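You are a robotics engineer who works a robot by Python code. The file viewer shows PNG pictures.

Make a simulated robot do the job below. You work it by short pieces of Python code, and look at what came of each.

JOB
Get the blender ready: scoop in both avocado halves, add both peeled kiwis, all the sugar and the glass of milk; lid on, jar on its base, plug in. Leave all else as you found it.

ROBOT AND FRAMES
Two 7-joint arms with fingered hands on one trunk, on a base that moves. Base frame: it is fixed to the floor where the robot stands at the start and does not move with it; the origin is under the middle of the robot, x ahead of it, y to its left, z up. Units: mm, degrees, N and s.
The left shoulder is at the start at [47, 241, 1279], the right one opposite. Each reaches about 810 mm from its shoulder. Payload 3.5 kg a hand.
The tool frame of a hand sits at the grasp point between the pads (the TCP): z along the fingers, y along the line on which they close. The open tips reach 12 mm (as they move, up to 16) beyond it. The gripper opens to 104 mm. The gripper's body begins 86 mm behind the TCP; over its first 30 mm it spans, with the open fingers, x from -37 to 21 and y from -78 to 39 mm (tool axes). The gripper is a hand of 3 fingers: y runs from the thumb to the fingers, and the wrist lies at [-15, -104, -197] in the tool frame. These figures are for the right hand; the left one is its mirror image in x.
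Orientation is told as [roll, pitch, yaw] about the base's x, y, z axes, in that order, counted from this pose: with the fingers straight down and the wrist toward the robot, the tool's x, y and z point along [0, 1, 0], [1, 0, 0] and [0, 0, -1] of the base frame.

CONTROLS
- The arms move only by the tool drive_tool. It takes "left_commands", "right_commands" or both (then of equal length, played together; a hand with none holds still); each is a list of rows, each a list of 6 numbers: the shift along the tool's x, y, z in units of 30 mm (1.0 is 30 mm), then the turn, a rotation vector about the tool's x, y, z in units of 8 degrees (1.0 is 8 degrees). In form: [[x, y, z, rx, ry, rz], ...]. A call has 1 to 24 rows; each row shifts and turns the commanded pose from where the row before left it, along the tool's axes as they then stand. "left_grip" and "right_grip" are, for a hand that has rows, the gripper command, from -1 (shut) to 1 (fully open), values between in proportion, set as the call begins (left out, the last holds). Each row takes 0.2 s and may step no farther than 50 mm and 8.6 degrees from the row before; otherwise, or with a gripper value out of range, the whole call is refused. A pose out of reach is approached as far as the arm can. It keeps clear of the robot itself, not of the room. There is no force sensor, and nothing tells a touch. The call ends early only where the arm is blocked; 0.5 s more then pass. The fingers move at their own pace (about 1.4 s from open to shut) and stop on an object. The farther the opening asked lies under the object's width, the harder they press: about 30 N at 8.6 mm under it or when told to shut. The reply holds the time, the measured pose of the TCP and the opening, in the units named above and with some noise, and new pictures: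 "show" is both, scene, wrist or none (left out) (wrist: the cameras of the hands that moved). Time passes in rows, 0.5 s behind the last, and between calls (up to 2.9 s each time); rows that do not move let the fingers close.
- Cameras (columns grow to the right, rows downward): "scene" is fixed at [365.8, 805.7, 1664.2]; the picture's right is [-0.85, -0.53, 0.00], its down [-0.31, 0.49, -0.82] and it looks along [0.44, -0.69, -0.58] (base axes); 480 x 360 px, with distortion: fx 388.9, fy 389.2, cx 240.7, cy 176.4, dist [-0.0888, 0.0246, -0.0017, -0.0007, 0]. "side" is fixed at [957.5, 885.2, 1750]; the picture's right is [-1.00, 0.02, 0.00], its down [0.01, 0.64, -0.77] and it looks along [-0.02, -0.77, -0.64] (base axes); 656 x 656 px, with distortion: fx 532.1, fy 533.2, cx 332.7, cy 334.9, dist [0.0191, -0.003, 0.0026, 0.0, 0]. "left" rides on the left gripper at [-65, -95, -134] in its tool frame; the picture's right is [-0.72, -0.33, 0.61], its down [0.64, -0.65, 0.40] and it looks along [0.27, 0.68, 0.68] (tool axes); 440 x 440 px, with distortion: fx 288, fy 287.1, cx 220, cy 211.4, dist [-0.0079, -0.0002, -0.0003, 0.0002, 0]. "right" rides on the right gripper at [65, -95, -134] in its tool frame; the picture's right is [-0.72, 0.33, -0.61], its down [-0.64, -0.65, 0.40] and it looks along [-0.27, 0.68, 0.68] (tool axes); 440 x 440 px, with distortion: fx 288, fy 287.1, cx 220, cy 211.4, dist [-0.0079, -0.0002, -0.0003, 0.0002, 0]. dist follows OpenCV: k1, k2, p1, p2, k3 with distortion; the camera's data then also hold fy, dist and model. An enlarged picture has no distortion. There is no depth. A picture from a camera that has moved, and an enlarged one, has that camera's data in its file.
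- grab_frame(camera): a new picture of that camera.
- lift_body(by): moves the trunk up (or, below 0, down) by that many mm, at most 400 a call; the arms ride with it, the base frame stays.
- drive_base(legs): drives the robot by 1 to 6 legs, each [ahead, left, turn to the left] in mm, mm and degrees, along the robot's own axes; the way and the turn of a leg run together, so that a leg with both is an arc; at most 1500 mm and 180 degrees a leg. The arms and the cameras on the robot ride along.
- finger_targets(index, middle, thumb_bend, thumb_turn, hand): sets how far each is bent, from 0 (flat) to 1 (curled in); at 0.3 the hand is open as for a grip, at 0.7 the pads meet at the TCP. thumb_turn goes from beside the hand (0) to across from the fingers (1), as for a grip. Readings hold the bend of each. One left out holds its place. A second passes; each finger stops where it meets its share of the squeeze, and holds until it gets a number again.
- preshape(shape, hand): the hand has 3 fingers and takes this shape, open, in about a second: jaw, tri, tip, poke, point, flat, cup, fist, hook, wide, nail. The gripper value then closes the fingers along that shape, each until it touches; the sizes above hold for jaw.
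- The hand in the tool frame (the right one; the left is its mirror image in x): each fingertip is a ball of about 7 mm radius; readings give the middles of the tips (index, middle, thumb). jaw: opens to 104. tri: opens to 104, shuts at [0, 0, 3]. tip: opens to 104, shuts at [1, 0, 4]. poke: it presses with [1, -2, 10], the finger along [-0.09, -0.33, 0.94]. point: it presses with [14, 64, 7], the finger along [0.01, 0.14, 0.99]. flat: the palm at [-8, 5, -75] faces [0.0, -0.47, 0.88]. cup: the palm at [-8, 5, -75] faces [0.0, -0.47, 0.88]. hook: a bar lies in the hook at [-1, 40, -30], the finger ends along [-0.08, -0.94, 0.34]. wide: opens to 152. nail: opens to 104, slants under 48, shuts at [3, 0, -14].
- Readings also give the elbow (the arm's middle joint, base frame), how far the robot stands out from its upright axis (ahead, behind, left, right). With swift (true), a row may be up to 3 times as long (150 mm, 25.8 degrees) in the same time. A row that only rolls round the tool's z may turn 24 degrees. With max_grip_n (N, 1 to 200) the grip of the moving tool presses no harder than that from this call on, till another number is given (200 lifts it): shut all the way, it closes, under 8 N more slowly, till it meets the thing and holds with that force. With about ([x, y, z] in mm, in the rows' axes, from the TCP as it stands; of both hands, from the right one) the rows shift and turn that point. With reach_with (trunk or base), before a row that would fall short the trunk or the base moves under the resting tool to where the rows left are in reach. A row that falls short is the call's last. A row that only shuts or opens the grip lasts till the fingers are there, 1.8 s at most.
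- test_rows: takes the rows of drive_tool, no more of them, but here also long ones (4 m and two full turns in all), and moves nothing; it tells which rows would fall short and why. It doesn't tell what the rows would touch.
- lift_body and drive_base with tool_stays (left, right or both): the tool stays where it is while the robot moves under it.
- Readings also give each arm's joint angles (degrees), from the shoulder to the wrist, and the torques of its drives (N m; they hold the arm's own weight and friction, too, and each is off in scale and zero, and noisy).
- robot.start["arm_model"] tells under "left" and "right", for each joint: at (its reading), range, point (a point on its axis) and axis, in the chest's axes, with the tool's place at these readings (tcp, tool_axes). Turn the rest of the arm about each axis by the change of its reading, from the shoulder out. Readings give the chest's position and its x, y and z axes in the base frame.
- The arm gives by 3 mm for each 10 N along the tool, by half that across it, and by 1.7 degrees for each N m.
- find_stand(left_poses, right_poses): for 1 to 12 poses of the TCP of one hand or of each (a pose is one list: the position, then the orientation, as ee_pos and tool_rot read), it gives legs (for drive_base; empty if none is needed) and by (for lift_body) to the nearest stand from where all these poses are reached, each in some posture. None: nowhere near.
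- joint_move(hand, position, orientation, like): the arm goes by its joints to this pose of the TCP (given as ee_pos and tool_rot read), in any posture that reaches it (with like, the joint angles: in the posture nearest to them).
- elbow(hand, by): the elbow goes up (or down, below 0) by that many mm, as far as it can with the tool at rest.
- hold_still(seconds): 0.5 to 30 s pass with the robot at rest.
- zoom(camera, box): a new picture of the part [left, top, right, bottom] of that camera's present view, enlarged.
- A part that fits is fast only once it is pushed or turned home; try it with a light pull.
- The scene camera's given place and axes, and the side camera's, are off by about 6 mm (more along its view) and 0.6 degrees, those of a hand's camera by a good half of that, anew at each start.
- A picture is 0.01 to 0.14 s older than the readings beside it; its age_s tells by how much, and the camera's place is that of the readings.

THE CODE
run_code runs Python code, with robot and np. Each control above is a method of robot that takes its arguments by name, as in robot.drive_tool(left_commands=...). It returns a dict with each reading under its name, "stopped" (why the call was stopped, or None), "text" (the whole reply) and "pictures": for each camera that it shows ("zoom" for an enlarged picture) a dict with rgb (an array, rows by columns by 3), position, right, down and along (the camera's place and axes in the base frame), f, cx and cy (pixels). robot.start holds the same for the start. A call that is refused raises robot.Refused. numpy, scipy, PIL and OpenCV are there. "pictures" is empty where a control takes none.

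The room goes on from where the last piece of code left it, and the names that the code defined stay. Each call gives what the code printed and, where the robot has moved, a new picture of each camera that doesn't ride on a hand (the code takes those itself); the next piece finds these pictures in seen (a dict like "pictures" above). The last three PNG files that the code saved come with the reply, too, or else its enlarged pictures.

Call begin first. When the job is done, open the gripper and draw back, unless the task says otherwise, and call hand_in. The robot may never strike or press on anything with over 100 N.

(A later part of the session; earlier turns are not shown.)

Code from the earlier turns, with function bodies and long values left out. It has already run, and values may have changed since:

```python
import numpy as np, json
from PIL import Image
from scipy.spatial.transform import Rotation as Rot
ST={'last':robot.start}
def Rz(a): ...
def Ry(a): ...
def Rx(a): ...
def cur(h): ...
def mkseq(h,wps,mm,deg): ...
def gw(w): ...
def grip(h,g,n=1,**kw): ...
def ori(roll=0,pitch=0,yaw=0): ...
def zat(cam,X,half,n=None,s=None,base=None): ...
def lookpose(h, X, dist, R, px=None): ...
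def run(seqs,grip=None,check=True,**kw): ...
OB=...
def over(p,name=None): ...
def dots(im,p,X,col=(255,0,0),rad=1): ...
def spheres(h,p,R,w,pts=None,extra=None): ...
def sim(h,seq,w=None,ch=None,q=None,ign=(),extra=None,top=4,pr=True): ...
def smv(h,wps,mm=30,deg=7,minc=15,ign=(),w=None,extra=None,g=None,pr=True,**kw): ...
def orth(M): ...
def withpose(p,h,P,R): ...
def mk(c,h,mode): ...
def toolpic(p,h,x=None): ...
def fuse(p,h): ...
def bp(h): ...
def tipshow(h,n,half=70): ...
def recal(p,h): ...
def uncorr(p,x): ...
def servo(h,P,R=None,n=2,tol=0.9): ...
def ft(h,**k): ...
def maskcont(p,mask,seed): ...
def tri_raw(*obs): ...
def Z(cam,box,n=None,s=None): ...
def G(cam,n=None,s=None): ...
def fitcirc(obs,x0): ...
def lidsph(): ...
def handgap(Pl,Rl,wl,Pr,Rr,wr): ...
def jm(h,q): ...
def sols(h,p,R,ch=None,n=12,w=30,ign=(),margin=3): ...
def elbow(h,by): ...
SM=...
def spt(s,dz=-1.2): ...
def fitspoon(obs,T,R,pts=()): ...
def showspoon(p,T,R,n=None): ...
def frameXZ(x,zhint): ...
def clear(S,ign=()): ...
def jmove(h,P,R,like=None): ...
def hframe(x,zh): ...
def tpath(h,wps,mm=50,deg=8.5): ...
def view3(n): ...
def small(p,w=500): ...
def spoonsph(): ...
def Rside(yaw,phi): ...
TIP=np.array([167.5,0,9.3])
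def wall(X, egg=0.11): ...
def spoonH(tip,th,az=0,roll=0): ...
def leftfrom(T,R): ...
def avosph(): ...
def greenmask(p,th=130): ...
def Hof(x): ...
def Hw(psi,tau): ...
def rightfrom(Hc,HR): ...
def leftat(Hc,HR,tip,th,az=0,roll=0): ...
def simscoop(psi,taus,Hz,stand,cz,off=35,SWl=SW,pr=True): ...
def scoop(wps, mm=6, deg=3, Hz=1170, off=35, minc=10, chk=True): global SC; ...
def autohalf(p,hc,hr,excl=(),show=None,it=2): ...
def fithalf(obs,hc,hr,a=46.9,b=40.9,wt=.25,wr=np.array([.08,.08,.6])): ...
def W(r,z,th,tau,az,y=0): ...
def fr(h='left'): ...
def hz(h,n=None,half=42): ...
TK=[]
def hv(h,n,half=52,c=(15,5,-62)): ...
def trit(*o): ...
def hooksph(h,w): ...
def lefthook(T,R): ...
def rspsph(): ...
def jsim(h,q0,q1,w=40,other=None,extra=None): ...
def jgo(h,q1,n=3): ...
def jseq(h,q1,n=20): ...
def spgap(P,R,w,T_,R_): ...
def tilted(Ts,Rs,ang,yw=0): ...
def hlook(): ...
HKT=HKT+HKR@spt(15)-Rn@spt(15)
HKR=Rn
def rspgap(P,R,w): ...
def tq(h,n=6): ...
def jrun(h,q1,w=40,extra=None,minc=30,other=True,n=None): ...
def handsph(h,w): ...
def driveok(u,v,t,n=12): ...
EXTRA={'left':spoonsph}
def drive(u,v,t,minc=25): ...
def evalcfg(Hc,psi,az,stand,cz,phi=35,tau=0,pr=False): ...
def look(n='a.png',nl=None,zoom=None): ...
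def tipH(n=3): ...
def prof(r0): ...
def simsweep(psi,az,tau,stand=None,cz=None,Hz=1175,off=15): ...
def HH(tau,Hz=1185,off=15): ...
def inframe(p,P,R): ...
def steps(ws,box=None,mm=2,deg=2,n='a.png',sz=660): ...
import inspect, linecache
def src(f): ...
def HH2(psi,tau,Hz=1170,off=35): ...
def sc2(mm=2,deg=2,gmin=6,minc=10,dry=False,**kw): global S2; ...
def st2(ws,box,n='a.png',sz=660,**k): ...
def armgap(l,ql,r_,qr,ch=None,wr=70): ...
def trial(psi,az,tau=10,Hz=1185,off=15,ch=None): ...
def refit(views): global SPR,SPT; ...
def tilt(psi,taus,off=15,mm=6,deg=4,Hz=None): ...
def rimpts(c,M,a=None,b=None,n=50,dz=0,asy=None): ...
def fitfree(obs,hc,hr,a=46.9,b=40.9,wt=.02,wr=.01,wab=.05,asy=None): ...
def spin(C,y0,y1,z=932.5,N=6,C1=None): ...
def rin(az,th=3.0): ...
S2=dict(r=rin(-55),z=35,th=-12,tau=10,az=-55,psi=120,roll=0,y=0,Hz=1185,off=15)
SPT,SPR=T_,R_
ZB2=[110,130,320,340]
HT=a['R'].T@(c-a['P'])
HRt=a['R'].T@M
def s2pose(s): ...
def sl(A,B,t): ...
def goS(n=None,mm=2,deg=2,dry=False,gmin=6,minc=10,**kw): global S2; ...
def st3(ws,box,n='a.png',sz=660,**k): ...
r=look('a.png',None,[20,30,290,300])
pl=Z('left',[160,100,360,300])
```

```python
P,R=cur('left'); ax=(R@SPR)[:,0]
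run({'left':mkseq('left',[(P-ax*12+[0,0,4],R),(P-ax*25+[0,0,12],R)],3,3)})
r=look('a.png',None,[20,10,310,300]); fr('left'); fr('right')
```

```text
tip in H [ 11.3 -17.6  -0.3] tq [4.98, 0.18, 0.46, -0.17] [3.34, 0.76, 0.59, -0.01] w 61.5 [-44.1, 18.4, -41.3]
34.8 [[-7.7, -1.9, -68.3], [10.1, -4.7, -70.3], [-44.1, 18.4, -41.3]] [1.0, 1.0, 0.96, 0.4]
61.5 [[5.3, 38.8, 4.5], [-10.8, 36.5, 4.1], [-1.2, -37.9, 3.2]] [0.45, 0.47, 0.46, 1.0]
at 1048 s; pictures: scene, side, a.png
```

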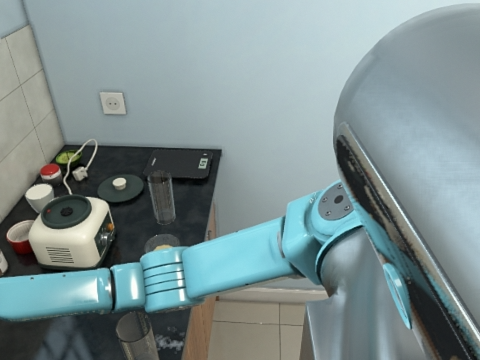

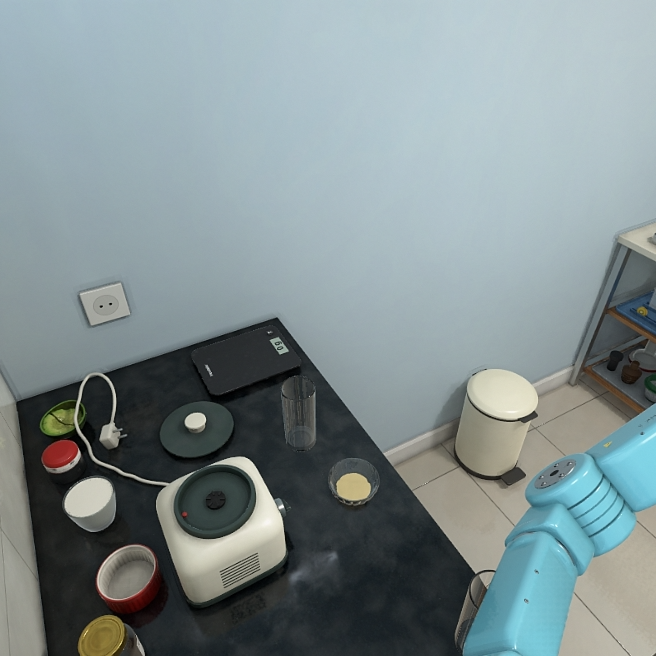

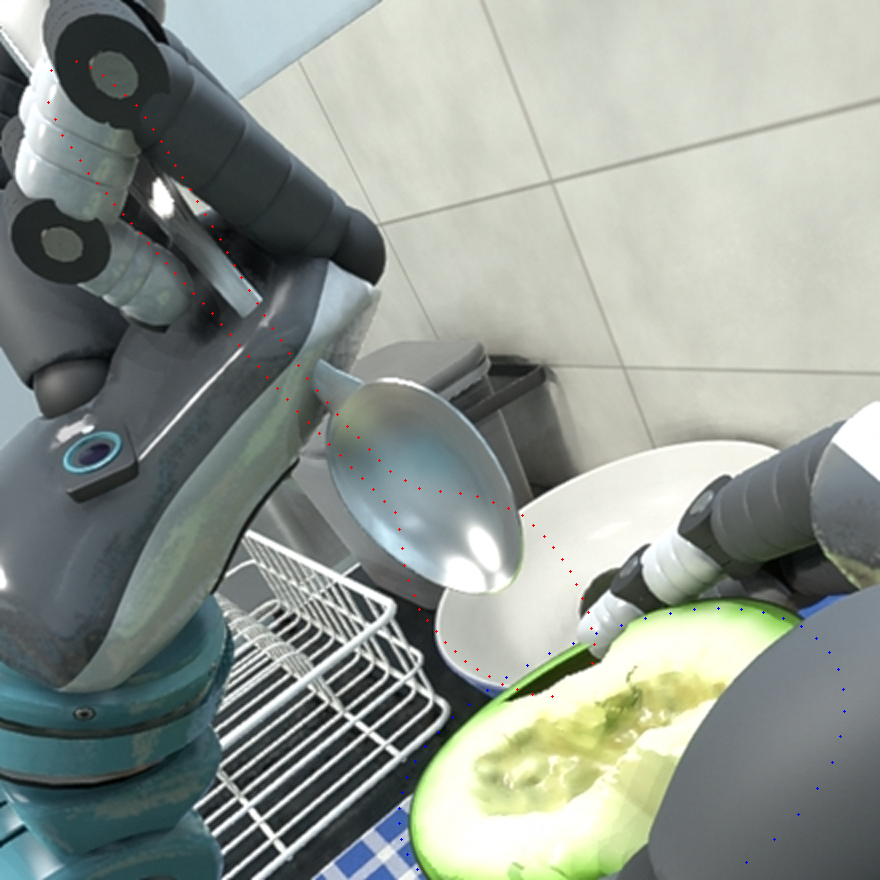

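```python
def relleft(r,z,th,az,lean=0,roll=0,y=0):
    tip=Rz(az)@[r,y,z]; _,R=spoonH(tip,th,az,0); R=R@Rz(lean)@Rx(roll); return leftfrom(tip-R@TIP,R)
for lean in (15,0,-15,-30):
    row=[]
    for r_,z_,th in ((36,-4,-12),(28,-20,5),(12,-30,25),(-3,-30,45),(-15,-25,60)):
        P,R=relleft(r_,z_,th,0,lean); S=spheres('left',P,R,0); low=S[:,2]-S[:,3]; w=P+R@[15,-104,-197]
        row.append((round(low.min()),int(low.argmin()),w.round().astype(int).tolist()))
    print(lean,row)
print(handsph('left',0).round())
```

```text
15 [(-38, 38, [45, 161, 12]), (-57, 38, [41, 161, -7]), (-72, 38, [29, 161, -22]), (-78, 38, [15, 161, -28]), (-78, 38, [3, 161, -28])]
0 [(3, 38, [36, 152, 53]), (-16, 38, [45, 152, 34]), (-35, 38, [46, 152, 15]), (-49, 38, [45, 152, 1]), (-57, 38, [39, 152, -7])]
-15 [(39, 38, [28, 132, 89]), (22, 38, [48, 132, 72]), (-1, 38, [62, 132, 49]), (-23, 38, [71, 132, 27]), (-39, 38, [71, 132, 11])]
-30 [(54, 10, [22, 104, 120]), (36, 10, [51, 104, 103]), (17, 10, [75, 104, 77]), (-1, 38, [93, 104, 49]), (-23, 38, [98, 104, 27])]
[[ -10.   30.  -84.   13.]
 [ -10.   25.  -69.   12.]
 [  -9.   20.  -54.   11.]
 [  -9.   15.  -38.   10.]
 [  -9.    8.  -41.   10.]
 [  -8.    2.  -43.    9.]
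 [  -8.   -5.  -46.    8.]
 [  -8.   -3.  -51.    8.]
 [  -7.   -0.  -55.    8.]
 [  -7.    2.  -60.    8.]
 [  14.   34.  -82.   13.]
 [  13.   28.  -67.   12.]
 [  13.   21.  -52.   11.]
 [  12.   15.  -37.   10.]
 [  12.    8.  -41.   10.]
 [  11.    0.  -44.    9.]
 [  11.   -7.  -48.    8.]
 [  11.   -5.  -54.    8.]
 [  10.   -2.  -59.    8.]
 [  10.    0.  -65.    8.]
 [ -10.  -23.  -98.   15.]
 [ -14.  -18.  -94.   15.]
 [ -17.  -13.  -90.   16.]
 [ -21.   -8.  -86.   16.]
 [ -25.   -3.  -82.   15.]
 [ -28.    2.  -78.   13.]
 [ -32.    7.  -74.   12.]
 [ -37.   15.  -68.   12.]
 [ -42.   24.  -61.   11.]
 [ -47.   32.  -55.   11.]
 [ -47.   38.  -51.   10.]
 [ -47.   43.  -47.    9.]
 [ -47.   49.  -43.    8.]
 [   8.   15.  -93.   19.]
 [   8.  -10. -105.   24.]
 [  10.  -40. -118.   30.]
 [  15.  -62. -140.   38.]
 [  15.  -83. -168.   40.]
 [  15. -104. -197.   50.]
 [ -69. -105. -144.   23.]
 [ -30.  -85. -140.   14.]]
at 1048 s; pictures: none, as the robot has not moved
```

```python
for i,(u,v) in enumerate([(u,v) for u in (200,265,330,370) for v in (960,1030,1100,1170,1200)]): OB['board%d'%i]=[u,v,40,918]
def rimpinch(phi=35):
    s,c_=np.sin(np.radians(phi)),np.cos(np.radians(phi)); R=np.array([[0,1,0],[c_,0,s],[s,0,-c_]]).T
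    return np.array([-36.5,0,-11.5])-R[:,2]*3.5,R
SW=[(43,20,-12),(43,-4,-12),(35,-20,5),(18,-30,25),(0,-31,45),(-12,-28,55)]
def world(L,psi,PR): return np.array([L[0],L[1],934.5])+Rz(psi)@PR[0],Rz(psi)@PR[1]
for az in (-25,0,25):
  for lean in (-15,-25):
    print(az,lean,[round(handgap(*relleft(r_,z_,th,az,lean),0,*rimpinch(),22)[0]) for r_,z_,th in SW],[round((lambda S:(S[:,2]-S[:,3]).min())(spheres('left',*relleft(r_,z_,th,az,lean),0))) for r_,z_,th in SW])
res=[]
for L in [(u,v) for u in (240,280,320,360,400,440) for v in (700,740,780,820)]+[(150,1300),(200,1300)]:
  for psi in range(20,131,15):
    S=np.vstack([spheres('left',*world(L,psi,relleft(r_,z_,th,0,-25)),0) for r_,z_,th in SW]+[spheres('right',*world(L,psi,rimpinch()),50)])
    cl=clear(S,('counter',)); k=min(cl,key=lambda k:cl[k][0]); res.append((round(cl[k][0]),L,psi,k))
for x in sorted(res,reverse=True)[:30]: print(x)
```

```text
-25 -15 [45, 26, 42, 50, 57, 56] [63, 39, 22, -1, -24, -34]
-25 -25 [43, 27, 38, 46, 54, 52] [83, 59, 42, 19, -8, -22]
0 -15 [54, 38, 47, 56, 63, 61] [63, 39, 22, -1, -24, -34]
0 -25 [49, 34, 43, 52, 61, 59] [83, 59, 42, 19, -8, -22]
25 -15 [38, 28, 44, 55, 61, 59] [63, 39, 22, -1, -24, -34]
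25 -25 [38, 25, 43, 53, 63, 61] [83, 59, 42, 19, -8, -22]
(34, (400, 740), 20, 'board15')
(30, (440, 740), 20, 'base')
(19, (150, 1300), 80, 'board4')
(16, (360, 740), 20, 'board15')
(16, (280, 700), 50, 'sugar')
(16, (280, 700), 35, 'base')
(13, (240, 740), 20, 'board5')
(12, (320, 740), 20, 'board15')
(12, (320, 700), 35, 'base')
(12, (280, 740), 20, 'board10')
(11, (320, 740), 50, 'board5')
(11, (280, 700), 20, 'base')
(10, (280, 740), 50, 'board5')
(9, (280, 740), 35, 'board5')
(8, (400, 780), 20, 'kiwis')
(8, (360, 700), 35, 'base')
(8, (360, 700), 20, 'base')
(7, (360, 740), 35, 'board15')
(7, (320, 740), 35, 'board10')
(7, (320, 700), 20, 'base')
(6, (400, 740), 35, 'base')
(6, (240, 700), 35, 'glassA')
(6, (240, 700), 20, 'base')
(4, (150, 1300), 65, 'jhandle')
(1, (440, 780), 35, 'kiwis')
(1, (150, 1300), 95, 'board4')
(0, (320, 700), 50, 'base')
(-2, (400, 700), 20, 'honey')
(-2, (240, 740), 35, 'glassA')
(-3, (360, 780), 20, 'board15')
at 1048 s; pictures: none, as the robot has not moved
```

```python
def rimpinch(phi=35,az=0,side=0):
    s,c_=np.sin(np.radians(phi)),np.cos(np.radians(phi)); R=np.array([[0,1,0],[c_,0,s],[s,0,-c_]]).T@Ry(side)
    return Rz(az)@(np.array([-36.5,0,-9.5])-R[:,2]*3.5),Rz(az)@R
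RV=[(phi,az,sd) for phi in (15,25,35) for az in (-30,0,30) for sd in (-25,0,25)]
LP=[relleft(r_,z_,th,0,-25) for r_,z_,th in SW]
GAP={k:min(handgap(*l,0,*rimpinch(*k),22)[0] for l in LP) for k in RV}
print({k:round(v) for k,v in GAP.items()})
res=[]
for L in [(u,v) for u in (130,170,210,250,290,330,370,410) for v in (660,700,740,780,820)]+[(150,1300),(190,1300)]:
  if min(np.hypot(L[0]-o[0],L[1]-o[1])-o[2] for o in OB.values())<65: continue
  for psi in range(20,141,15):
    S=np.vstack([spheres('left',*world(L,psi,l),0) for l in LP]); cl=clear(S,('counter',)); k=min(cl,key=lambda k:cl[k][0]); cL=cl[k][0]
    if cL<25: continue
    for rv in RV:
        if GAP[rv]<18: continue
        cr=clear(spheres('right',*world(L,psi,rimpinch(*rv)),50),('counter',)); k2=min(cr,key=lambda k:cr[k][0])
        res.append((round(min(cL,cr[k2][0])),L,psi,rv,k,round(cL),k2,round(cr[k2][0]),round(GAP[rv])))
best={}
for x in sorted(res,reverse=True):
    best.setdefault((x[1],x[2]),x)
for x in list(best.values())[:30]: print(x)
```

```text
{(15, -30, -25): -12, (15, -30, 0): 2, (15, -30, 25): 24, (15, 0, -25): 3, (15, 0, 0): 13, (15, 0, 25): 16, (15, 30, -25): 13, (15, 30, 0): 8, (15, 30, 25): -3, (25, -30, -25): -3, (25, -30, 0): 10, (25, -30, 25): 33, (25, 0, -25): 15, (25, 0, 0): 24, (25, 0, 25): 22, (25, 30, -25): 23, (25, 30, 0): 18, (25, 30, 25): 2, (35, -30, -25): 9, (35, -30, 0): 20, (35, -30, 25): 42, (35, 0, -25): 27, (35, 0, 0): 33, (35, 0, 25): 31, (35, 30, -25): 31, (35, 30, 0): 22, (35, 30, 25): 10}
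(36, (370, 700), 50, (35, -30, 0), 'base', 36, 'sugar', 36, 20)
(33, (410, 740), 20, (35, 0, 0), 'honey', 33, 'base', 44, 33)
(33, (330, 700), 65, (35, -30, 0), 'base', 43, 'sugar', 33, 20)
(33, (150, 1300), 95, (35, -30, 0), 'jhandle', 33, 'board4', 39, 20)
(28, (410, 700), 35, (35, 0, -25), 'honey', 28, 'base', 30, 27)
(25, (410, 780), 140, (15, -30, 25), 'board15', 26, 'honey', 25, 24)
(24, (370, 780), 140, (15, -30, 25), 'board10', 26, 'base', 24, 24)
(22, (410, 780), 125, (15, -30, 25), 'board15', 32, 'base', 22, 24)
(19, (150, 1300), 110, (35, -30, 0), 'jhandle', 49, 'board4', 19, 20)
(13, (410, 780), 110, (15, -30, 25), 'kiwis', 35, 'base', 13, 24)
(12, (410, 700), 50, (35, -30, 0), 'board15', 41, 'base', 12, 20)
(12, (370, 780), 125, (15, -30, 25), 'board15', 26, 'seat', 12, 24)
(12, (290, 700), 140, (35, 30, 0), 'sugar', 28, 'honey', 12, 22)
(11, (370, 740), 140, (25, 0, 25), 'base', 35, 'back', 11, 22)
(11, (330, 740), 80, (35, -30, 0), 'glassA', 30, 'base', 11, 20)
(1, (150, 1300), 125, (35, -30, 0), 'jhandle', 69, 'board4', 1, 20)
(0, (330, 700), 140, (25, 0, 25), 'base', 27, 'honey', 0, 22)
(-1, (410, 740), 125, (15, -30, 25), 'base', 49, 'seat', -1, 24)
(-1, (370, 700), 65, (35, -30, 0), 'board10', 54, 'base', -1, 20)
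(-2, (370, 780), 110, (15, -30, 25), 'glassA', 33, 'seat', -2, 24)
(-2, (370, 740), 125, (25, 0, 25), 'board15', 39, 'honey', -2, 22)
(-5, (410, 780), 95, (25, 0, 25), 'board5', 28, 'base', -5, 22)
(-5, (370, 740), 110, (25, 0, 25), 'glassA', 47, 'base', -5, 22)
(-6, (170, 660), 110, (15, -30, 25), 'glassA', 25, 'sugar', -6, 24)
(-7, (130, 660), 110, (25, 30, -25), 'glassA', 29, 'base', -7, 23)
(-8, (410, 740), 110, (15, -30, 25), 'board5', 65, 'seat', -8, 24)
(-9, (330, 700), 80, (35, -30, 0), 'glassA', 38, 'base', -9, 20)
(-11, (370, 780), 95, (25, 0, 25), 'board5', 27, 'seat', -11, 22)
(-11, (370, 700), 125, (25, 0, 25), 'base', 32, 'honey', -11, 22)
(-13, (250, 700), 140, (25, 0, 25), 'sugar', 28, 'seat', -13, 22)
at 1048 s; pictures: none, as the robot has not moved
```

```python
print('rel pitch',np.degrees(np.arcsin(HRt[0,0])))
q0=np.array([33.8,34.4,-18.8,38.6,105.3,-47.5,-26.1]); res=[]
for u in (270,300,330,360):
 for v in (760,790,820):
  for hd in (45,55,65,75,85,95):
    Rr=Rside(hd,22); Pd=np.array([u,v,934.5])+Rz(hd)@[22,0,-9]
    e,b,q=sim('right',[(Pd+[0,0,100],Rr),(Pd-Rr[:,2]*40+[0,0,5],Rr),(Pd,Rr)],w=104,q=q0,top=5,pr=False)
    cc=[x[1] for x in b if x[0]=='counter']; b=[x for x in b if x[0]!='counter']
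    if e<2: res.append((b[0][1][0],u,v,hd,b[0][0],b[0][1][2],cc,q.round().tolist()))
for x in sorted(res,reverse=True)[:14]: print(x)
```

```text
rel pitch 21.444136141408375
(48, 330, 760, 45, 'glassA', 42, [(6, 2, 19)], [38.0, 41.0, -67.0, 44.0, 61.0, 22.0, 85.0])
(43, 270, 760, 55, 'glassA', 39, [(6, 2, 19)], [13.0, 27.0, 3.0, 55.0, 116.0, -32.0, -23.0])
(37, 300, 760, 55, 'sugar', 38, [(6, 2, 19)], [21.0, 26.0, 1.0, 44.0, 117.0, -35.0, -27.0])
(37, 270, 790, 65, 'sugar', 38, [(6, 2, 19)], [17.0, 28.0, -2.0, 50.0, 118.0, -41.0, -27.0])
(34, 330, 790, 55, 'glassA', 43, [(6, 2, 19)], [27.0, 22.0, -0.0, 39.0, 116.0, -33.0, -30.0])
(34, 330, 760, 55, 'sugar', 38, [(6, 2, 19)], [33.0, 24.0, 2.0, 26.0, 118.0, -39.0, -37.0])
(33, 300, 820, 75, 'sugar', 38, [(6, 2, 19)], [37.0, 25.0, -8.0, 20.0, 118.0, -56.0, -40.0])
(32, 300, 790, 65, 'sugar', 38, [(6, 2, 19)], [27.0, 26.0, -3.0, 36.0, 118.0, -44.0, -32.0])
(32, 300, 760, 45, 'glassA', 39, [(6, 2, 19)], [28.0, 45.0, -56.0, 56.0, 65.0, 19.0, 75.0])
(32, 270, 820, 75, 'glassA', 39, [(6, 2, 19)], [23.0, 28.0, -7.0, 42.0, 119.0, -50.0, -31.0])
(30, 360, 760, 45, 'glassA', 44, [(6, 2, 19)], [47.0, 32.0, -83.0, 25.0, 58.0, 28.0, 101.0])
(26, 300, 790, 55, 'glassA', 39, [(6, 2, 19)], [18.0, 24.0, -0.0, 52.0, 114.0, -30.0, -23.0])
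(25, 330, 820, 65, 'glassA', 44, [(6, 2, 19)], [34.0, 22.0, -4.0, 27.0, 117.0, -43.0, -36.0])
(23, 300, 820, 65, 'glassA', 39, [(6, 2, 19)], [23.0, 25.0, -5.0, 45.0, 116.0, -39.0, -27.0])
at 1048 s; pictures: none, as the robot has not moved
```

```python
s=dict(S2); s.update(r=130,z=70,th=55,az=-25,psi=85,tau=0,lean=0); lA,_=s2pose(s)
P,R=cur('left'); smv('left',[(P+[0,40,40],R),lA],12,5,w=0,extra=spoonsph(),minc=20)
Rr=Rside(66,22); Pd=np.array([275,790,934.5])-Rr@HT; print(Pd)
Rlev=rightfrom(*HH2(100,0,1185,15))[1]
seq=[(np.array([305,1000,1185]),Rlev),(Pd+[10,20,200],Rz(10)@Rr),(Pd+[0,0,90],Rr),(Pd+[0,0,15],Rr)]
smv('right',seq,16,6,w=64,extra=avosph(),minc=15,ign=('counter',)); fr('right')
a=G('right',s=2); im=over(a); hc=a['P']+a['R']@HT; hr=a['R']@HRt; dots(im,a,rimpts(hc,hr),(255,0,0),1); Image.fromarray(im).save('a.png'); print(a['P'],hc); fr('left')
```

```text
left ikerr 0.3 q [  50.    17.5  -26.3   76.8   -5.    -4.3 -135.8] elb [   7.  1475.  1184.1] [('jhandle', (63, 0, 38)), ('jar', (84, 0, 38)), ('spout', (110, 0, 49)), ('rack0', (151, 17, 58))]
[276.2 798.1 929. ]
right ikerr 0.3 q [ 16.   27.4   5.9  53.3 107.7 -45.9 -20.3] elb [-133.1  773.8 1108.6] [('jar', (40, 0, 43)), ('spout', (41, 1, 43)), ('sugar', (46, 35, 38)), ('glassA', (51, 35, 39))]
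  dev right [ 0.1  1.7 -3.3] 0.3
  dev right [ 0.4  1.3 -2.9] 0.5
61.4 [[5.3, 38.8, 4.5], [-10.8, 36.5, 4.1], [-1.2, -37.9, 3.2]] [0.45, 0.47, 0.46, 1.0]
[276.8 799.1 941.3] [275.5 791.  946.7]
34.8 [[-7.7, -1.9, -68.3], [10.1, -4.7, -70.3], [-44.1, 18.4, -41.3]] [1.0, 1.0, 0.96, 0.4]
at 1060 s; pictures: scene, side, a.png
```

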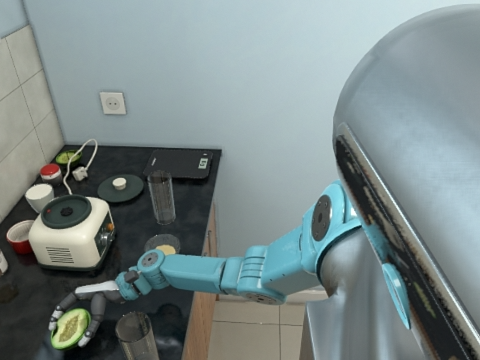

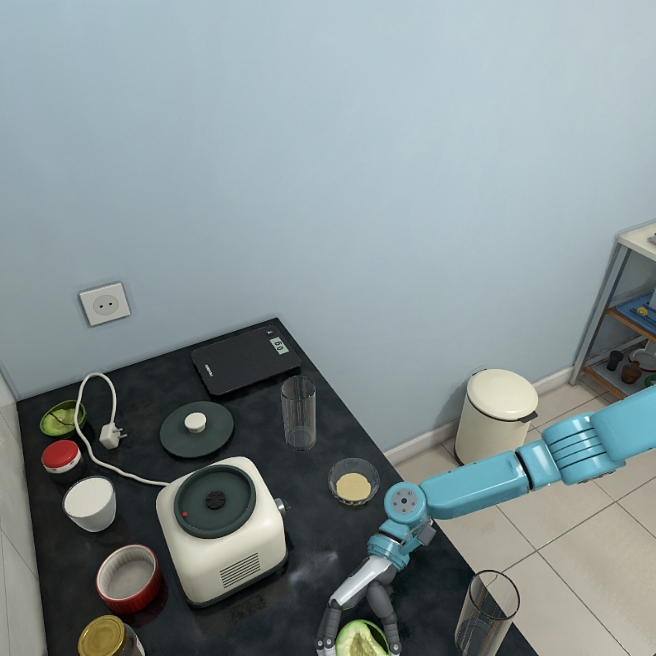

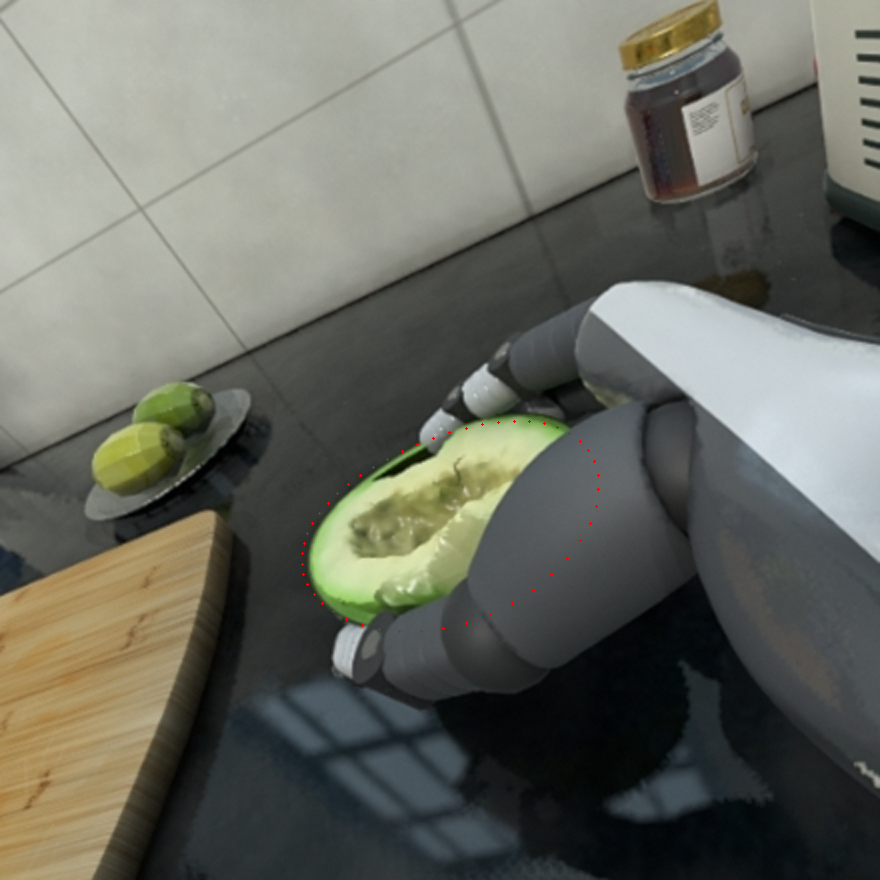

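```python
P,R=cur('right'); smv('right',[(P+[0,0,-11],R)],4,3,w=64,minc=2)
grip('right',gw(76),3); robot.hold_still(seconds=0.5); grip('right',1,3); robot.hold_still(seconds=1.5); fr('right'); EXTRA.pop('right',None)
P,R=cur('right'); X=np.array([275,790,935.]); Rl=ori(0,15,-20); Pl=lookpose('right',X,230,Rl,(130,200))
smv('right',[(P-R[:,2]*15+[0,0,15],R),(P-R[:,2]*20+[0,0,80],R),(Pl,Rl)],12,6,w=104,minc=5)
pz=zat('right',X,75,'a.png')
```

```text
right ikerr 0.1 q [ 17.5  26.2   7.1  49.4 107.8 -47.2 -23.7] elb [-126.   778.7 1108.1] [('counter', (14, 2, 19)), ('sugar', (40, 2, 38)), ('glassA', (51, 0, 39)), ('board5', (99, 2, 32))]
  dev right [ 2.1  0.6 -2.7] 0.4
  dev right [ 2.   0.6 -2.5] 0.4
  dev right [ 1.9  0.6 -2.5] 0.4
96.8 [[6.0, 59.3, 2.8], [-11.2, 59.7, 4.7], [0.0, -59.7, 1.9]] [0.3, 0.3, 0.33, 0.97]
right ikerr 0.3 q [ 36.2  52.  -33.5  85.9  45.6 -76.4  37.7] elb [ -93.9  687.2 1209.5] [('counter', (20, 0, 19)), ('sugar', (41, 0, 38)), ('glassA', (55, 0, 39)), ('base', (89, 20, 13))]
  dev right [ 1.1  1.4 -4.4] 0.4
at 1071 s; pictures: scene, side, a.png
```

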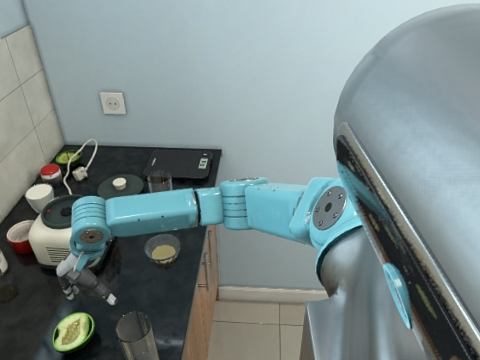

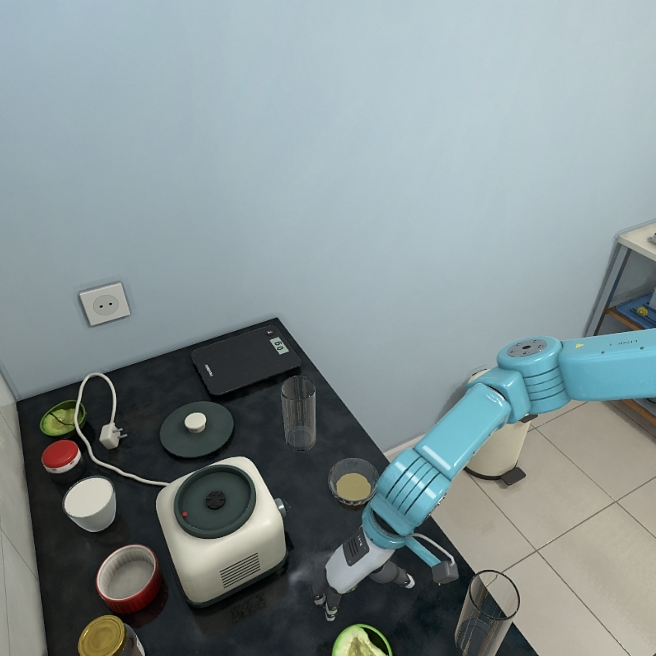

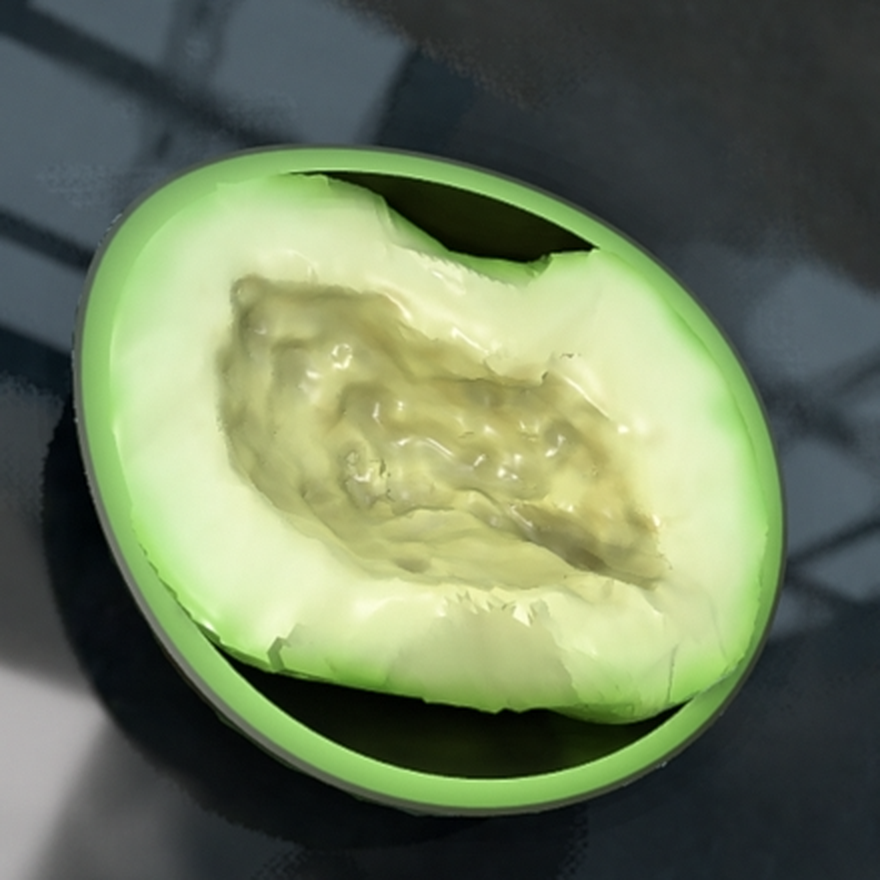

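```python
P1=np.array([(75,370),(85,290),(115,222),(165,180),(230,153),(300,145),(380,148),(460,162),(540,187),(620,230),(690,290),(745,365),(778,450),(787,540),(772,625),(735,700),(675,760),(600,798),(520,813),(440,812),(360,795),(280,755),(200,685),(135,595),(92,490)],float)
HC1,HM1,ab=fitfree([(pz,P1)],np.array([275,790,934.5]),Rz(66),47.8,41.4,wt=.02,wr=.1,wab=3)
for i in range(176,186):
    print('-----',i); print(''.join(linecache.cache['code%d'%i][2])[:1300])
```

```text
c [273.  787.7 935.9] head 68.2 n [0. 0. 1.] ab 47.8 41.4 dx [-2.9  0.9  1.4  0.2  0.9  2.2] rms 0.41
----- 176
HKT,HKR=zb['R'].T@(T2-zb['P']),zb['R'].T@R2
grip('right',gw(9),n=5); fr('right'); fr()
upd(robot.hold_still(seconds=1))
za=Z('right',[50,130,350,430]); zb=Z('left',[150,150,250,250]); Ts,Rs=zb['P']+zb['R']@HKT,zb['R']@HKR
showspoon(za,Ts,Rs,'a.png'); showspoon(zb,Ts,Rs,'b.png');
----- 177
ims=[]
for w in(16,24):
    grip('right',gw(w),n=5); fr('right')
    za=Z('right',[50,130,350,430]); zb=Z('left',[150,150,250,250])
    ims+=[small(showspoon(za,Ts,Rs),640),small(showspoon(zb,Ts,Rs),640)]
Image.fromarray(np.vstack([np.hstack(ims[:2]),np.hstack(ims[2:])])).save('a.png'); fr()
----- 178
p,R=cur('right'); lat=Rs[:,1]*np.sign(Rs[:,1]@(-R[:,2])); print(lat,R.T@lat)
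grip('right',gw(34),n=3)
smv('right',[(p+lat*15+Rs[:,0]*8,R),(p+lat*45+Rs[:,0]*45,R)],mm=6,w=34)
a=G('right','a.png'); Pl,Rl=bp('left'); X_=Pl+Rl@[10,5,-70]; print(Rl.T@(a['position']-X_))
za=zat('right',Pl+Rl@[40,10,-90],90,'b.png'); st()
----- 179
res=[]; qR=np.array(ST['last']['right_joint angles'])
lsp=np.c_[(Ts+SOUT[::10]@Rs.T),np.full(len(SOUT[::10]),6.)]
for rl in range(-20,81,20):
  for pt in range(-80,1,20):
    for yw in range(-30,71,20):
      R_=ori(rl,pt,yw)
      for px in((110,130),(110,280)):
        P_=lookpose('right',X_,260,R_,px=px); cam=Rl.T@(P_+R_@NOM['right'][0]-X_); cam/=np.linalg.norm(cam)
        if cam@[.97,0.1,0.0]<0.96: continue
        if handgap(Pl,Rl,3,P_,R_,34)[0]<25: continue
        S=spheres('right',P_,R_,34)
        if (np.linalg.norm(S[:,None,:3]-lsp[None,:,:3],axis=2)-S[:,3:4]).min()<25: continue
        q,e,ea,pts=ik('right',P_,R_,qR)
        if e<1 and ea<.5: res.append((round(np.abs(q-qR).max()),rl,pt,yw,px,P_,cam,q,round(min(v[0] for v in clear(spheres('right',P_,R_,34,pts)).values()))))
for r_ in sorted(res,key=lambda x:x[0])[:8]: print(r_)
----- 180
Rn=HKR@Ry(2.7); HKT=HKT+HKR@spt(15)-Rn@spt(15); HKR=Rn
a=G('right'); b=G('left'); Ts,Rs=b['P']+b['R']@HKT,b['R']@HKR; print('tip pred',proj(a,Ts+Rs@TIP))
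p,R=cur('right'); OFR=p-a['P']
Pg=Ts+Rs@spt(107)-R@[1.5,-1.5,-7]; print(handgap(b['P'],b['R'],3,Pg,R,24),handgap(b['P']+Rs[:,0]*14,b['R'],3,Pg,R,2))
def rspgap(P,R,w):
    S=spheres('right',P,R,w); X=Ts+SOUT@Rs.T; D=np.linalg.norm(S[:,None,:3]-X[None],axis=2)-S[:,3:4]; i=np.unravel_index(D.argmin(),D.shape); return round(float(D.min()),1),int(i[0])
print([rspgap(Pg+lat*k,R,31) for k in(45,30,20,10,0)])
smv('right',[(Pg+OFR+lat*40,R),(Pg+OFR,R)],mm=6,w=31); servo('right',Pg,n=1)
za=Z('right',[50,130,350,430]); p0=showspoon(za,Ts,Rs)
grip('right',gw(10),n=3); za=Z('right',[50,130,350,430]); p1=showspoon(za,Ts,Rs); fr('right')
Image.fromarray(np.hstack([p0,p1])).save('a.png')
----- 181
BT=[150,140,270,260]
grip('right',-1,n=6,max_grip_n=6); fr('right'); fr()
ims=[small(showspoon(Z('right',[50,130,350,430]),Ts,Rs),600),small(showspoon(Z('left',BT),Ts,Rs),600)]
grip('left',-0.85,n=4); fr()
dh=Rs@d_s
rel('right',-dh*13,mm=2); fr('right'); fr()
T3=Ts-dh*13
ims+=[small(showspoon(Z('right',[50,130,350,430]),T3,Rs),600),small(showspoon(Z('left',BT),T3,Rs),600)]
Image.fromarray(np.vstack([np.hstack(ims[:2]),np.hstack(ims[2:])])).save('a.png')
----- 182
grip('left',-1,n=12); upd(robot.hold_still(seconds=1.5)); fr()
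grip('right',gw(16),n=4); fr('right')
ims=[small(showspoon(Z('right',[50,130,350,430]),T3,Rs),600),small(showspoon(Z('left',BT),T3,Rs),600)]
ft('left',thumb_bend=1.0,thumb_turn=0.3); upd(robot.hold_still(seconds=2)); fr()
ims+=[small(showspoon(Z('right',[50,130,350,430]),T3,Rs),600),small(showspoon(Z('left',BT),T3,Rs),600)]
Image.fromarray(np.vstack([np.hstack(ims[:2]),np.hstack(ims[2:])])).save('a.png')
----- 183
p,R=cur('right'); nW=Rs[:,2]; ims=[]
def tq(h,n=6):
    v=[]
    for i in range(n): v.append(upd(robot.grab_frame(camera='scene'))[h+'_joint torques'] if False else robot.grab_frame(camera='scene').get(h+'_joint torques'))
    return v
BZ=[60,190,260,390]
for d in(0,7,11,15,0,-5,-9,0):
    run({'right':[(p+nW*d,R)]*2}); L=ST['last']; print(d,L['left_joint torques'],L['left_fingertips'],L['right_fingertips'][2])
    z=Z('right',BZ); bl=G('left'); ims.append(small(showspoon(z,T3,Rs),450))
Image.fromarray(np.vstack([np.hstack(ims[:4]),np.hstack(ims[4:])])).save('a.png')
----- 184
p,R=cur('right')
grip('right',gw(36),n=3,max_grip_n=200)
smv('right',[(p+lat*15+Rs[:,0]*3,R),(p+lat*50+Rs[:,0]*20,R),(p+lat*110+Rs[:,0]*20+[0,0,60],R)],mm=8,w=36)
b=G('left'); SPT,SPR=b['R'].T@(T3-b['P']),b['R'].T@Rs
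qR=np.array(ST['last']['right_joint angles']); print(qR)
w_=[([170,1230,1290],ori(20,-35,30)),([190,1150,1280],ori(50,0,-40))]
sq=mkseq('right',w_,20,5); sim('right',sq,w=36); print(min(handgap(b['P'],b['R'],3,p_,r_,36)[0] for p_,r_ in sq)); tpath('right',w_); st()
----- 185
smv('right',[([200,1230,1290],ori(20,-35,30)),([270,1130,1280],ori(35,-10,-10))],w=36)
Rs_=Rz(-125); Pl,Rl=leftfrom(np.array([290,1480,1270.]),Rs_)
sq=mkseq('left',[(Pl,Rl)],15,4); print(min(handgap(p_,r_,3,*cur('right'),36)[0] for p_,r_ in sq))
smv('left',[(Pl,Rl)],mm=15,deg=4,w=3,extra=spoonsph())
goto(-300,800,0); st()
at 1071 s; pictures: none, as the robot has not moved
```

```python
print(TK)
SPT0,SPR0=SPT.copy(),SPR.copy()
SPT=SPT-SPR[:,0]*22
Hq=np.array([215,1300,1190.]); 
def leftS(tip,th,azabs,lean=0):
    _,R=spoonH(np.zeros(3),th,azabs,0); R=R@Rz(lean); return leftfrom(np.array(tip)-R@TIP,R)
lq=leftS(Hq,10,35)
Rq=Rside(105,20); Pq=Hq+[0,0,15]-Rz(105)@[70,0,0]
sim('left',mkseq('left',[lq],12,5),w=0,extra=spoonsph())
P,R=cur('right'); wr=[(P+[0,30,120],ori(0,10,-20)),(np.array([270,1000,1190.]),Rside(85,45)),(Pq,Rq)]
sq=mkseq('right',wr,18,6); sim('right',sq,w=104); print(min(handgap(*lq,0,*x,104)[0] for x in sq))
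```

```text
[(0.3, 0.6, [80.5, -11.1, -31.7]), (0.3, 0.7, [76.5, -2.6, -26.7]), (0.3, 0.8, [66.3, 16.9, -32.7]), (0.45, 0.7, [76.7, -2.3, -26.2]), (0.15, 0.7, [86.2, 8.3, -44.5]), (0.15, 0.85, [64.0, 28.6, -42.8]), (0.0, 0.85, [67.0, 33.6, -53.3])]
left ikerr 0.3 q [  31.5   41.1  -34.   105.9  -18.9   25.5 -144. ] elb [ -89.4 1582.5 1164.9] [('jhandle', (114, 18, 49)), ('jar', (127, 17, 49)), ('rack0', (133, 8, 58)), ('rack1', (157, 12, 54))]
right ikerr 0.0 q [ 39.3  10.2 -31.7  95.6  64.5 -53.9  47.9] elb [ -24.7  876.6 1136.4] [('glassA', (54, 3, 32)), ('spout', (84, 26, 19)), ('jar', (85, 26, 19)), ('counter', (87, 0, 19))]
56.9
at 1071 s; pictures: none, as the robot has not moved
```

```python
smv('left',[leftS(Hq+[10,15,0],45,45)],12,5,w=0,extra=spoonsph(),pr=False)
smv('right',wr,18,6,w=104,g=gw(50),max_grip_n=8)
def sview(n,half=110):
    b=G('left'); T=b['P']+b['R']@SPT; R=b['R']@SPR; p=zat('right',T+R@spt(125),half); showspoon(p,T,R,n); return p,b
PA1,B1=sview('a.png',90)
smv('left',[lq],12,5,w=0,extra=spoonsph(),pr=False)
PA2,B2=sview('b.png',90)
```

```text
right ikerr 0.0 q [ 39.3  10.2 -31.6  95.6  64.5 -54.   47.9] elb [ -24.6  876.7 1136.2] [('glassA', (54, 3, 32)), ('spout', (84, 26, 19)), ('jar', (85, 26, 19)), ('counter', (87, 0, 19))]
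at 1087 s; pictures: scene, side, a.png, b.png
```

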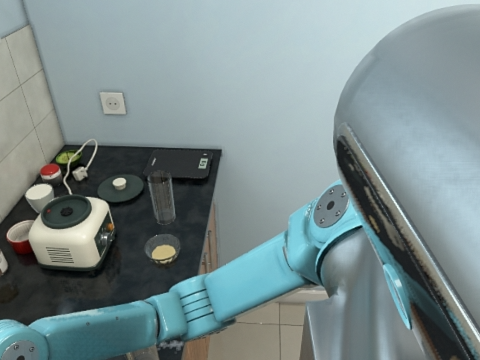

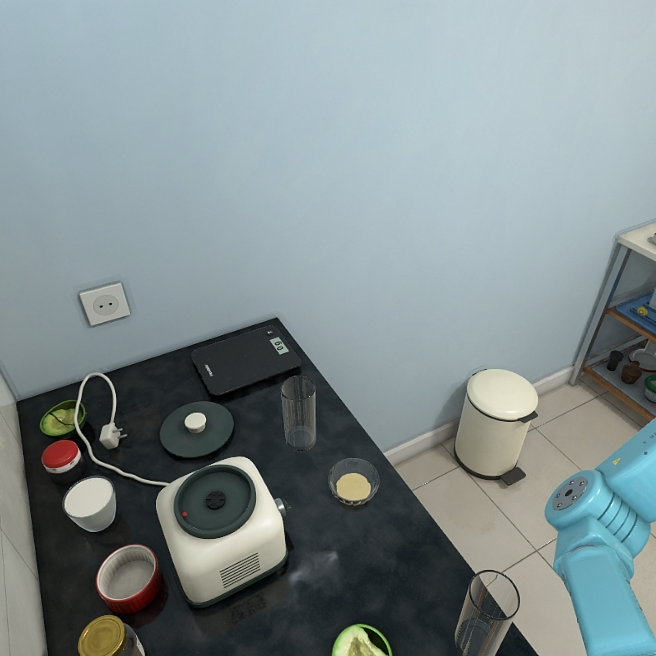

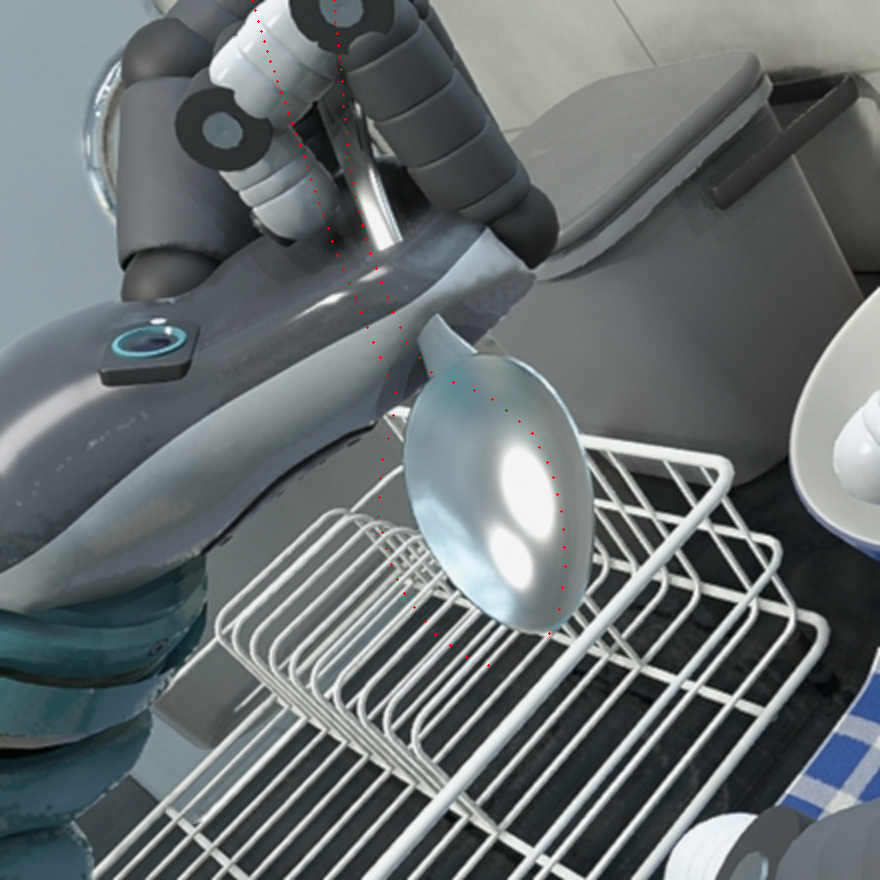

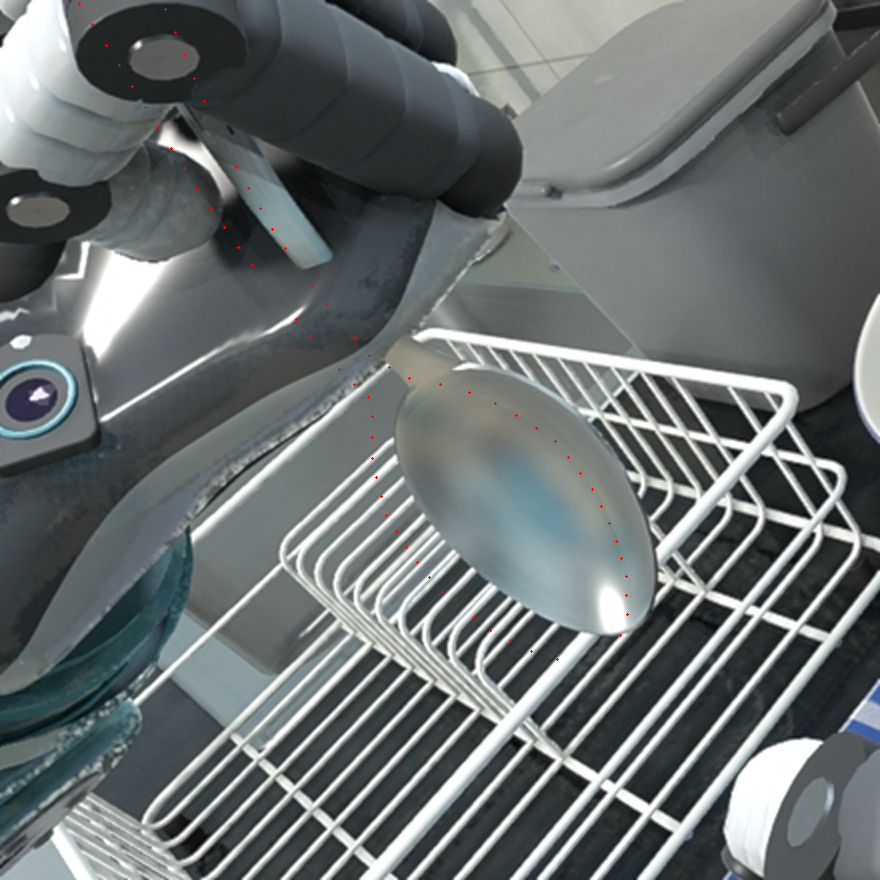

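```python
PT1=np.array([(420,340),(428,372),(438,315),(470,345),(412,420),(404,470),(410,515),(432,560),(465,597),(500,622),(535,633),(565,622),(585,590),(594,540),(592,480),(578,425),(550,382),(515,358),(380,248),(400,240),(385,195),(358,200)],float)
PT2=np.array([(388,355),(408,385),(408,338),(445,358),(397,415),(396,455),(415,505),(450,550),(495,587),(545,617),(595,634),(630,628),(650,600),(656,560),(645,510),(618,458),(575,410),(525,378),(480,365),(302,268),(330,255),(250,207),(283,185)],float)
T_,R_=refit([(PA1,B1,PT1),(PA2,B2,PT2)]); SPT,SPR=T_,R_
print(SPT,SPR.round(2)); print('orig',HKT,HKR.round(2), HKT+HKR@TIP)
b=G('left'); Ts,Rs=b['P']+b['R']@SPT,b['R']@SPR; print(Rs.round(2),Ts+Rs@TIP)
print([ (SPR.T@(np.array(t)-SPT)).round() for t in ST['last']['left_fingertips']],[ (HKR.T@(np.array(t)-HKT)).round() for t in ST['last']['left_fingertips']])
showspoon(PA2,Ts,Rs,'a.png'); print(SM.round(1).tolist())
```

```text
res 0.6265760472803514 dT [ 5.6  4.  12.9] tip [  69.7   33.2 -127.9] old [  70.3   27.5 -133.7] drot [ 0.5  3.1 -1. ]
[-55.2  -4.2 -22.4] [[ 0.7  0.2  0.7]
 [ 0.2  0.8 -0.5]
 [-0.7  0.5  0.6]]
orig [-37.2  -3.5 -56.2] [[ 0.8  0.1  0.6]
 [ 0.2  0.9 -0.4]
 [-0.6  0.4  0.7]] [ 101.5   31.5 -143.8]
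[[-0.1  0.6 -0.8]
 [-0.1 -0.8 -0.6]
 [-1.  -0.   0.1]] [ 219.1 1292.9 1192.6]
[array([ 65., -13.,   6.]), array([ 78., -13.,  18.]), array([ 26.,  12., -13.])] [array([31., -2.,  9.]), array([45., -5., 19.]), array([-9., 26., -2.])]
[[0.0, 0.0, 1.0], [1.0, 6.0, 1.0], [3.0, 10.5, 1.0], [8.0, 15.5, 1.0], [18.0, 18.0, 1.5], [28.0, 17.0, 3.3], [38.0, 15.0, 6.0], [48.0, 13.0, 8.2], [58.0, 10.5, 10.6], [68.0, 8.5, 13.0], [78.0, 7.0, 15.0], [88.0, 6.0, 16.0], [98.0, 5.5, 15.7], [108.0, 5.5, 14.7], [115.0, 8.0, 11.5], [118.0, 15.0, 10.0], [124.0, 24.5, 9.7], [132.0, 32.0, 9.5], [140.0, 33.5, 9.7], [148.0, 31.5, 10.0], [156.0, 26.0, 10.0], [162.0, 18.5, 10.0], [166.0, 10.0, 10.0], [167.5, 0.0, 10.0]]
at 1087 s; pictures: a.png
```

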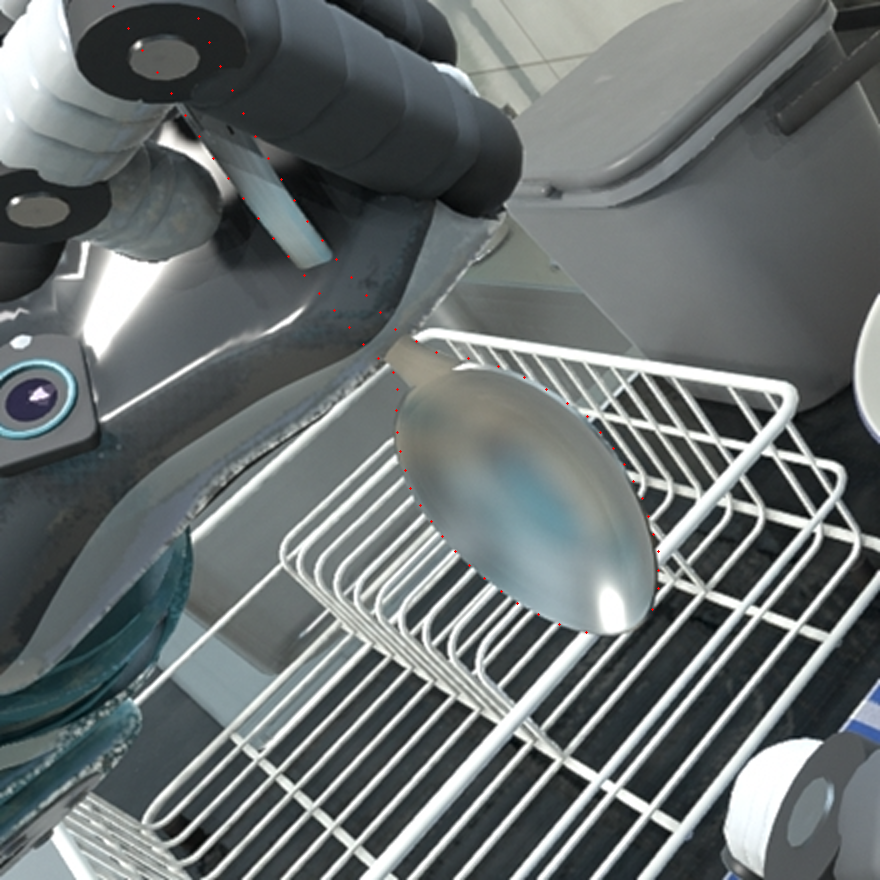

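```python
rv=lambda v:Rot.from_rotvec(np.radians(v)).as_matrix()
R1=SPR0@rv([0.7,0.3,-6.4]).T@rv([8.6,2.9,-0.7]).T; T1=np.array([-48,-13,-54.]); print('orig tip',T1+R1@TIP,[(R1.T@(np.array(t)-T1)).round() for t in ([-8.4,-4.2,-66.5],[10.1,-4.7,-70.3],[-47.5,33,-38])])
def pinchbowl(Ts,Rs,s=147,pit=8):
    y=-Rs[:,2]; z=-Rs[:,1] if (-Rs[:,1])@[-.6,.8,0]>0 else Rs[:,1]; z=z*np.cos(np.radians(pit))+Rs[:,0]*np.sin(np.radians(pit)); R=np.array([np.cross(y,z),y,z]).T
    return Ts+Rs@[s,0,3]-R@[-1.5,0,3.5],R
Pg,Rg=pinchbowl(Ts,Rs); print(Rg.round(2))
wr=[(Pg-Rg[:,2]*45-[0,0,8],Rg),(Pg,Rg)]; sq=mkseq('right',wr,6,4); sim('right',sq,w=50)
print([round(handgap(b['P'],b['R'],0,*x,50)[0]) for x in sq],handgap(b['P'],b['R'],0,Pg,Rg,3))
smv('right',wr,6,4,w=50); servo('right',Pg,n=1)
pa=Z('right',[110,130,330,350]); showspoon(pa,Ts,Rs,'a.png'); fr('right')
```

```text
orig tip [  90.6   37.3 -134. ] [array([41., -0., 12.]), array([57., -3., 21.]), array([ 7., 48., -4.])]
[[ 0.   0.8 -0.6]
 [ 0.2  0.6  0.8]
 [ 1.  -0.1 -0.1]]
right ikerr 0.1 q [ 50.6  -1.5 -32.9  65.4  91.9 -61.5  27.8] elb [  17.   938.8 1177.4] [('glassA', (79, 0, 49)), ('jar', (91, 5, 36)), ('spout', (92, 5, 36)), ('jhandle', (102, 0, 19))]
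[47, 44, 42, 40, 39, 38, 35, 33, 31, 28, 26, 25, 23, 22] (16.2, (np.int64(10), np.int64(5)))
right ikerr 0.1 q [ 50.6  -1.5 -32.9  65.4  91.9 -61.5  27.8] elb [  17.   938.8 1177.4] [('glassA', (79, 0, 49)), ('jar', (91, 5, 36)), ('spout', (92, 5, 36)), ('jhandle', (102, 0, 19))]
at [ 229.  1295.3 1214. ] err [ 0.5  0.2 -0.1]
49.4 [[6.1, 31.8, 4.6], [-10.5, 31.6, 3.4], [-0.4, -33.1, 3.2]] [0.51, 0.51, 0.51, 1.0]
at 1091 s; pictures: scene, side, a.png
```

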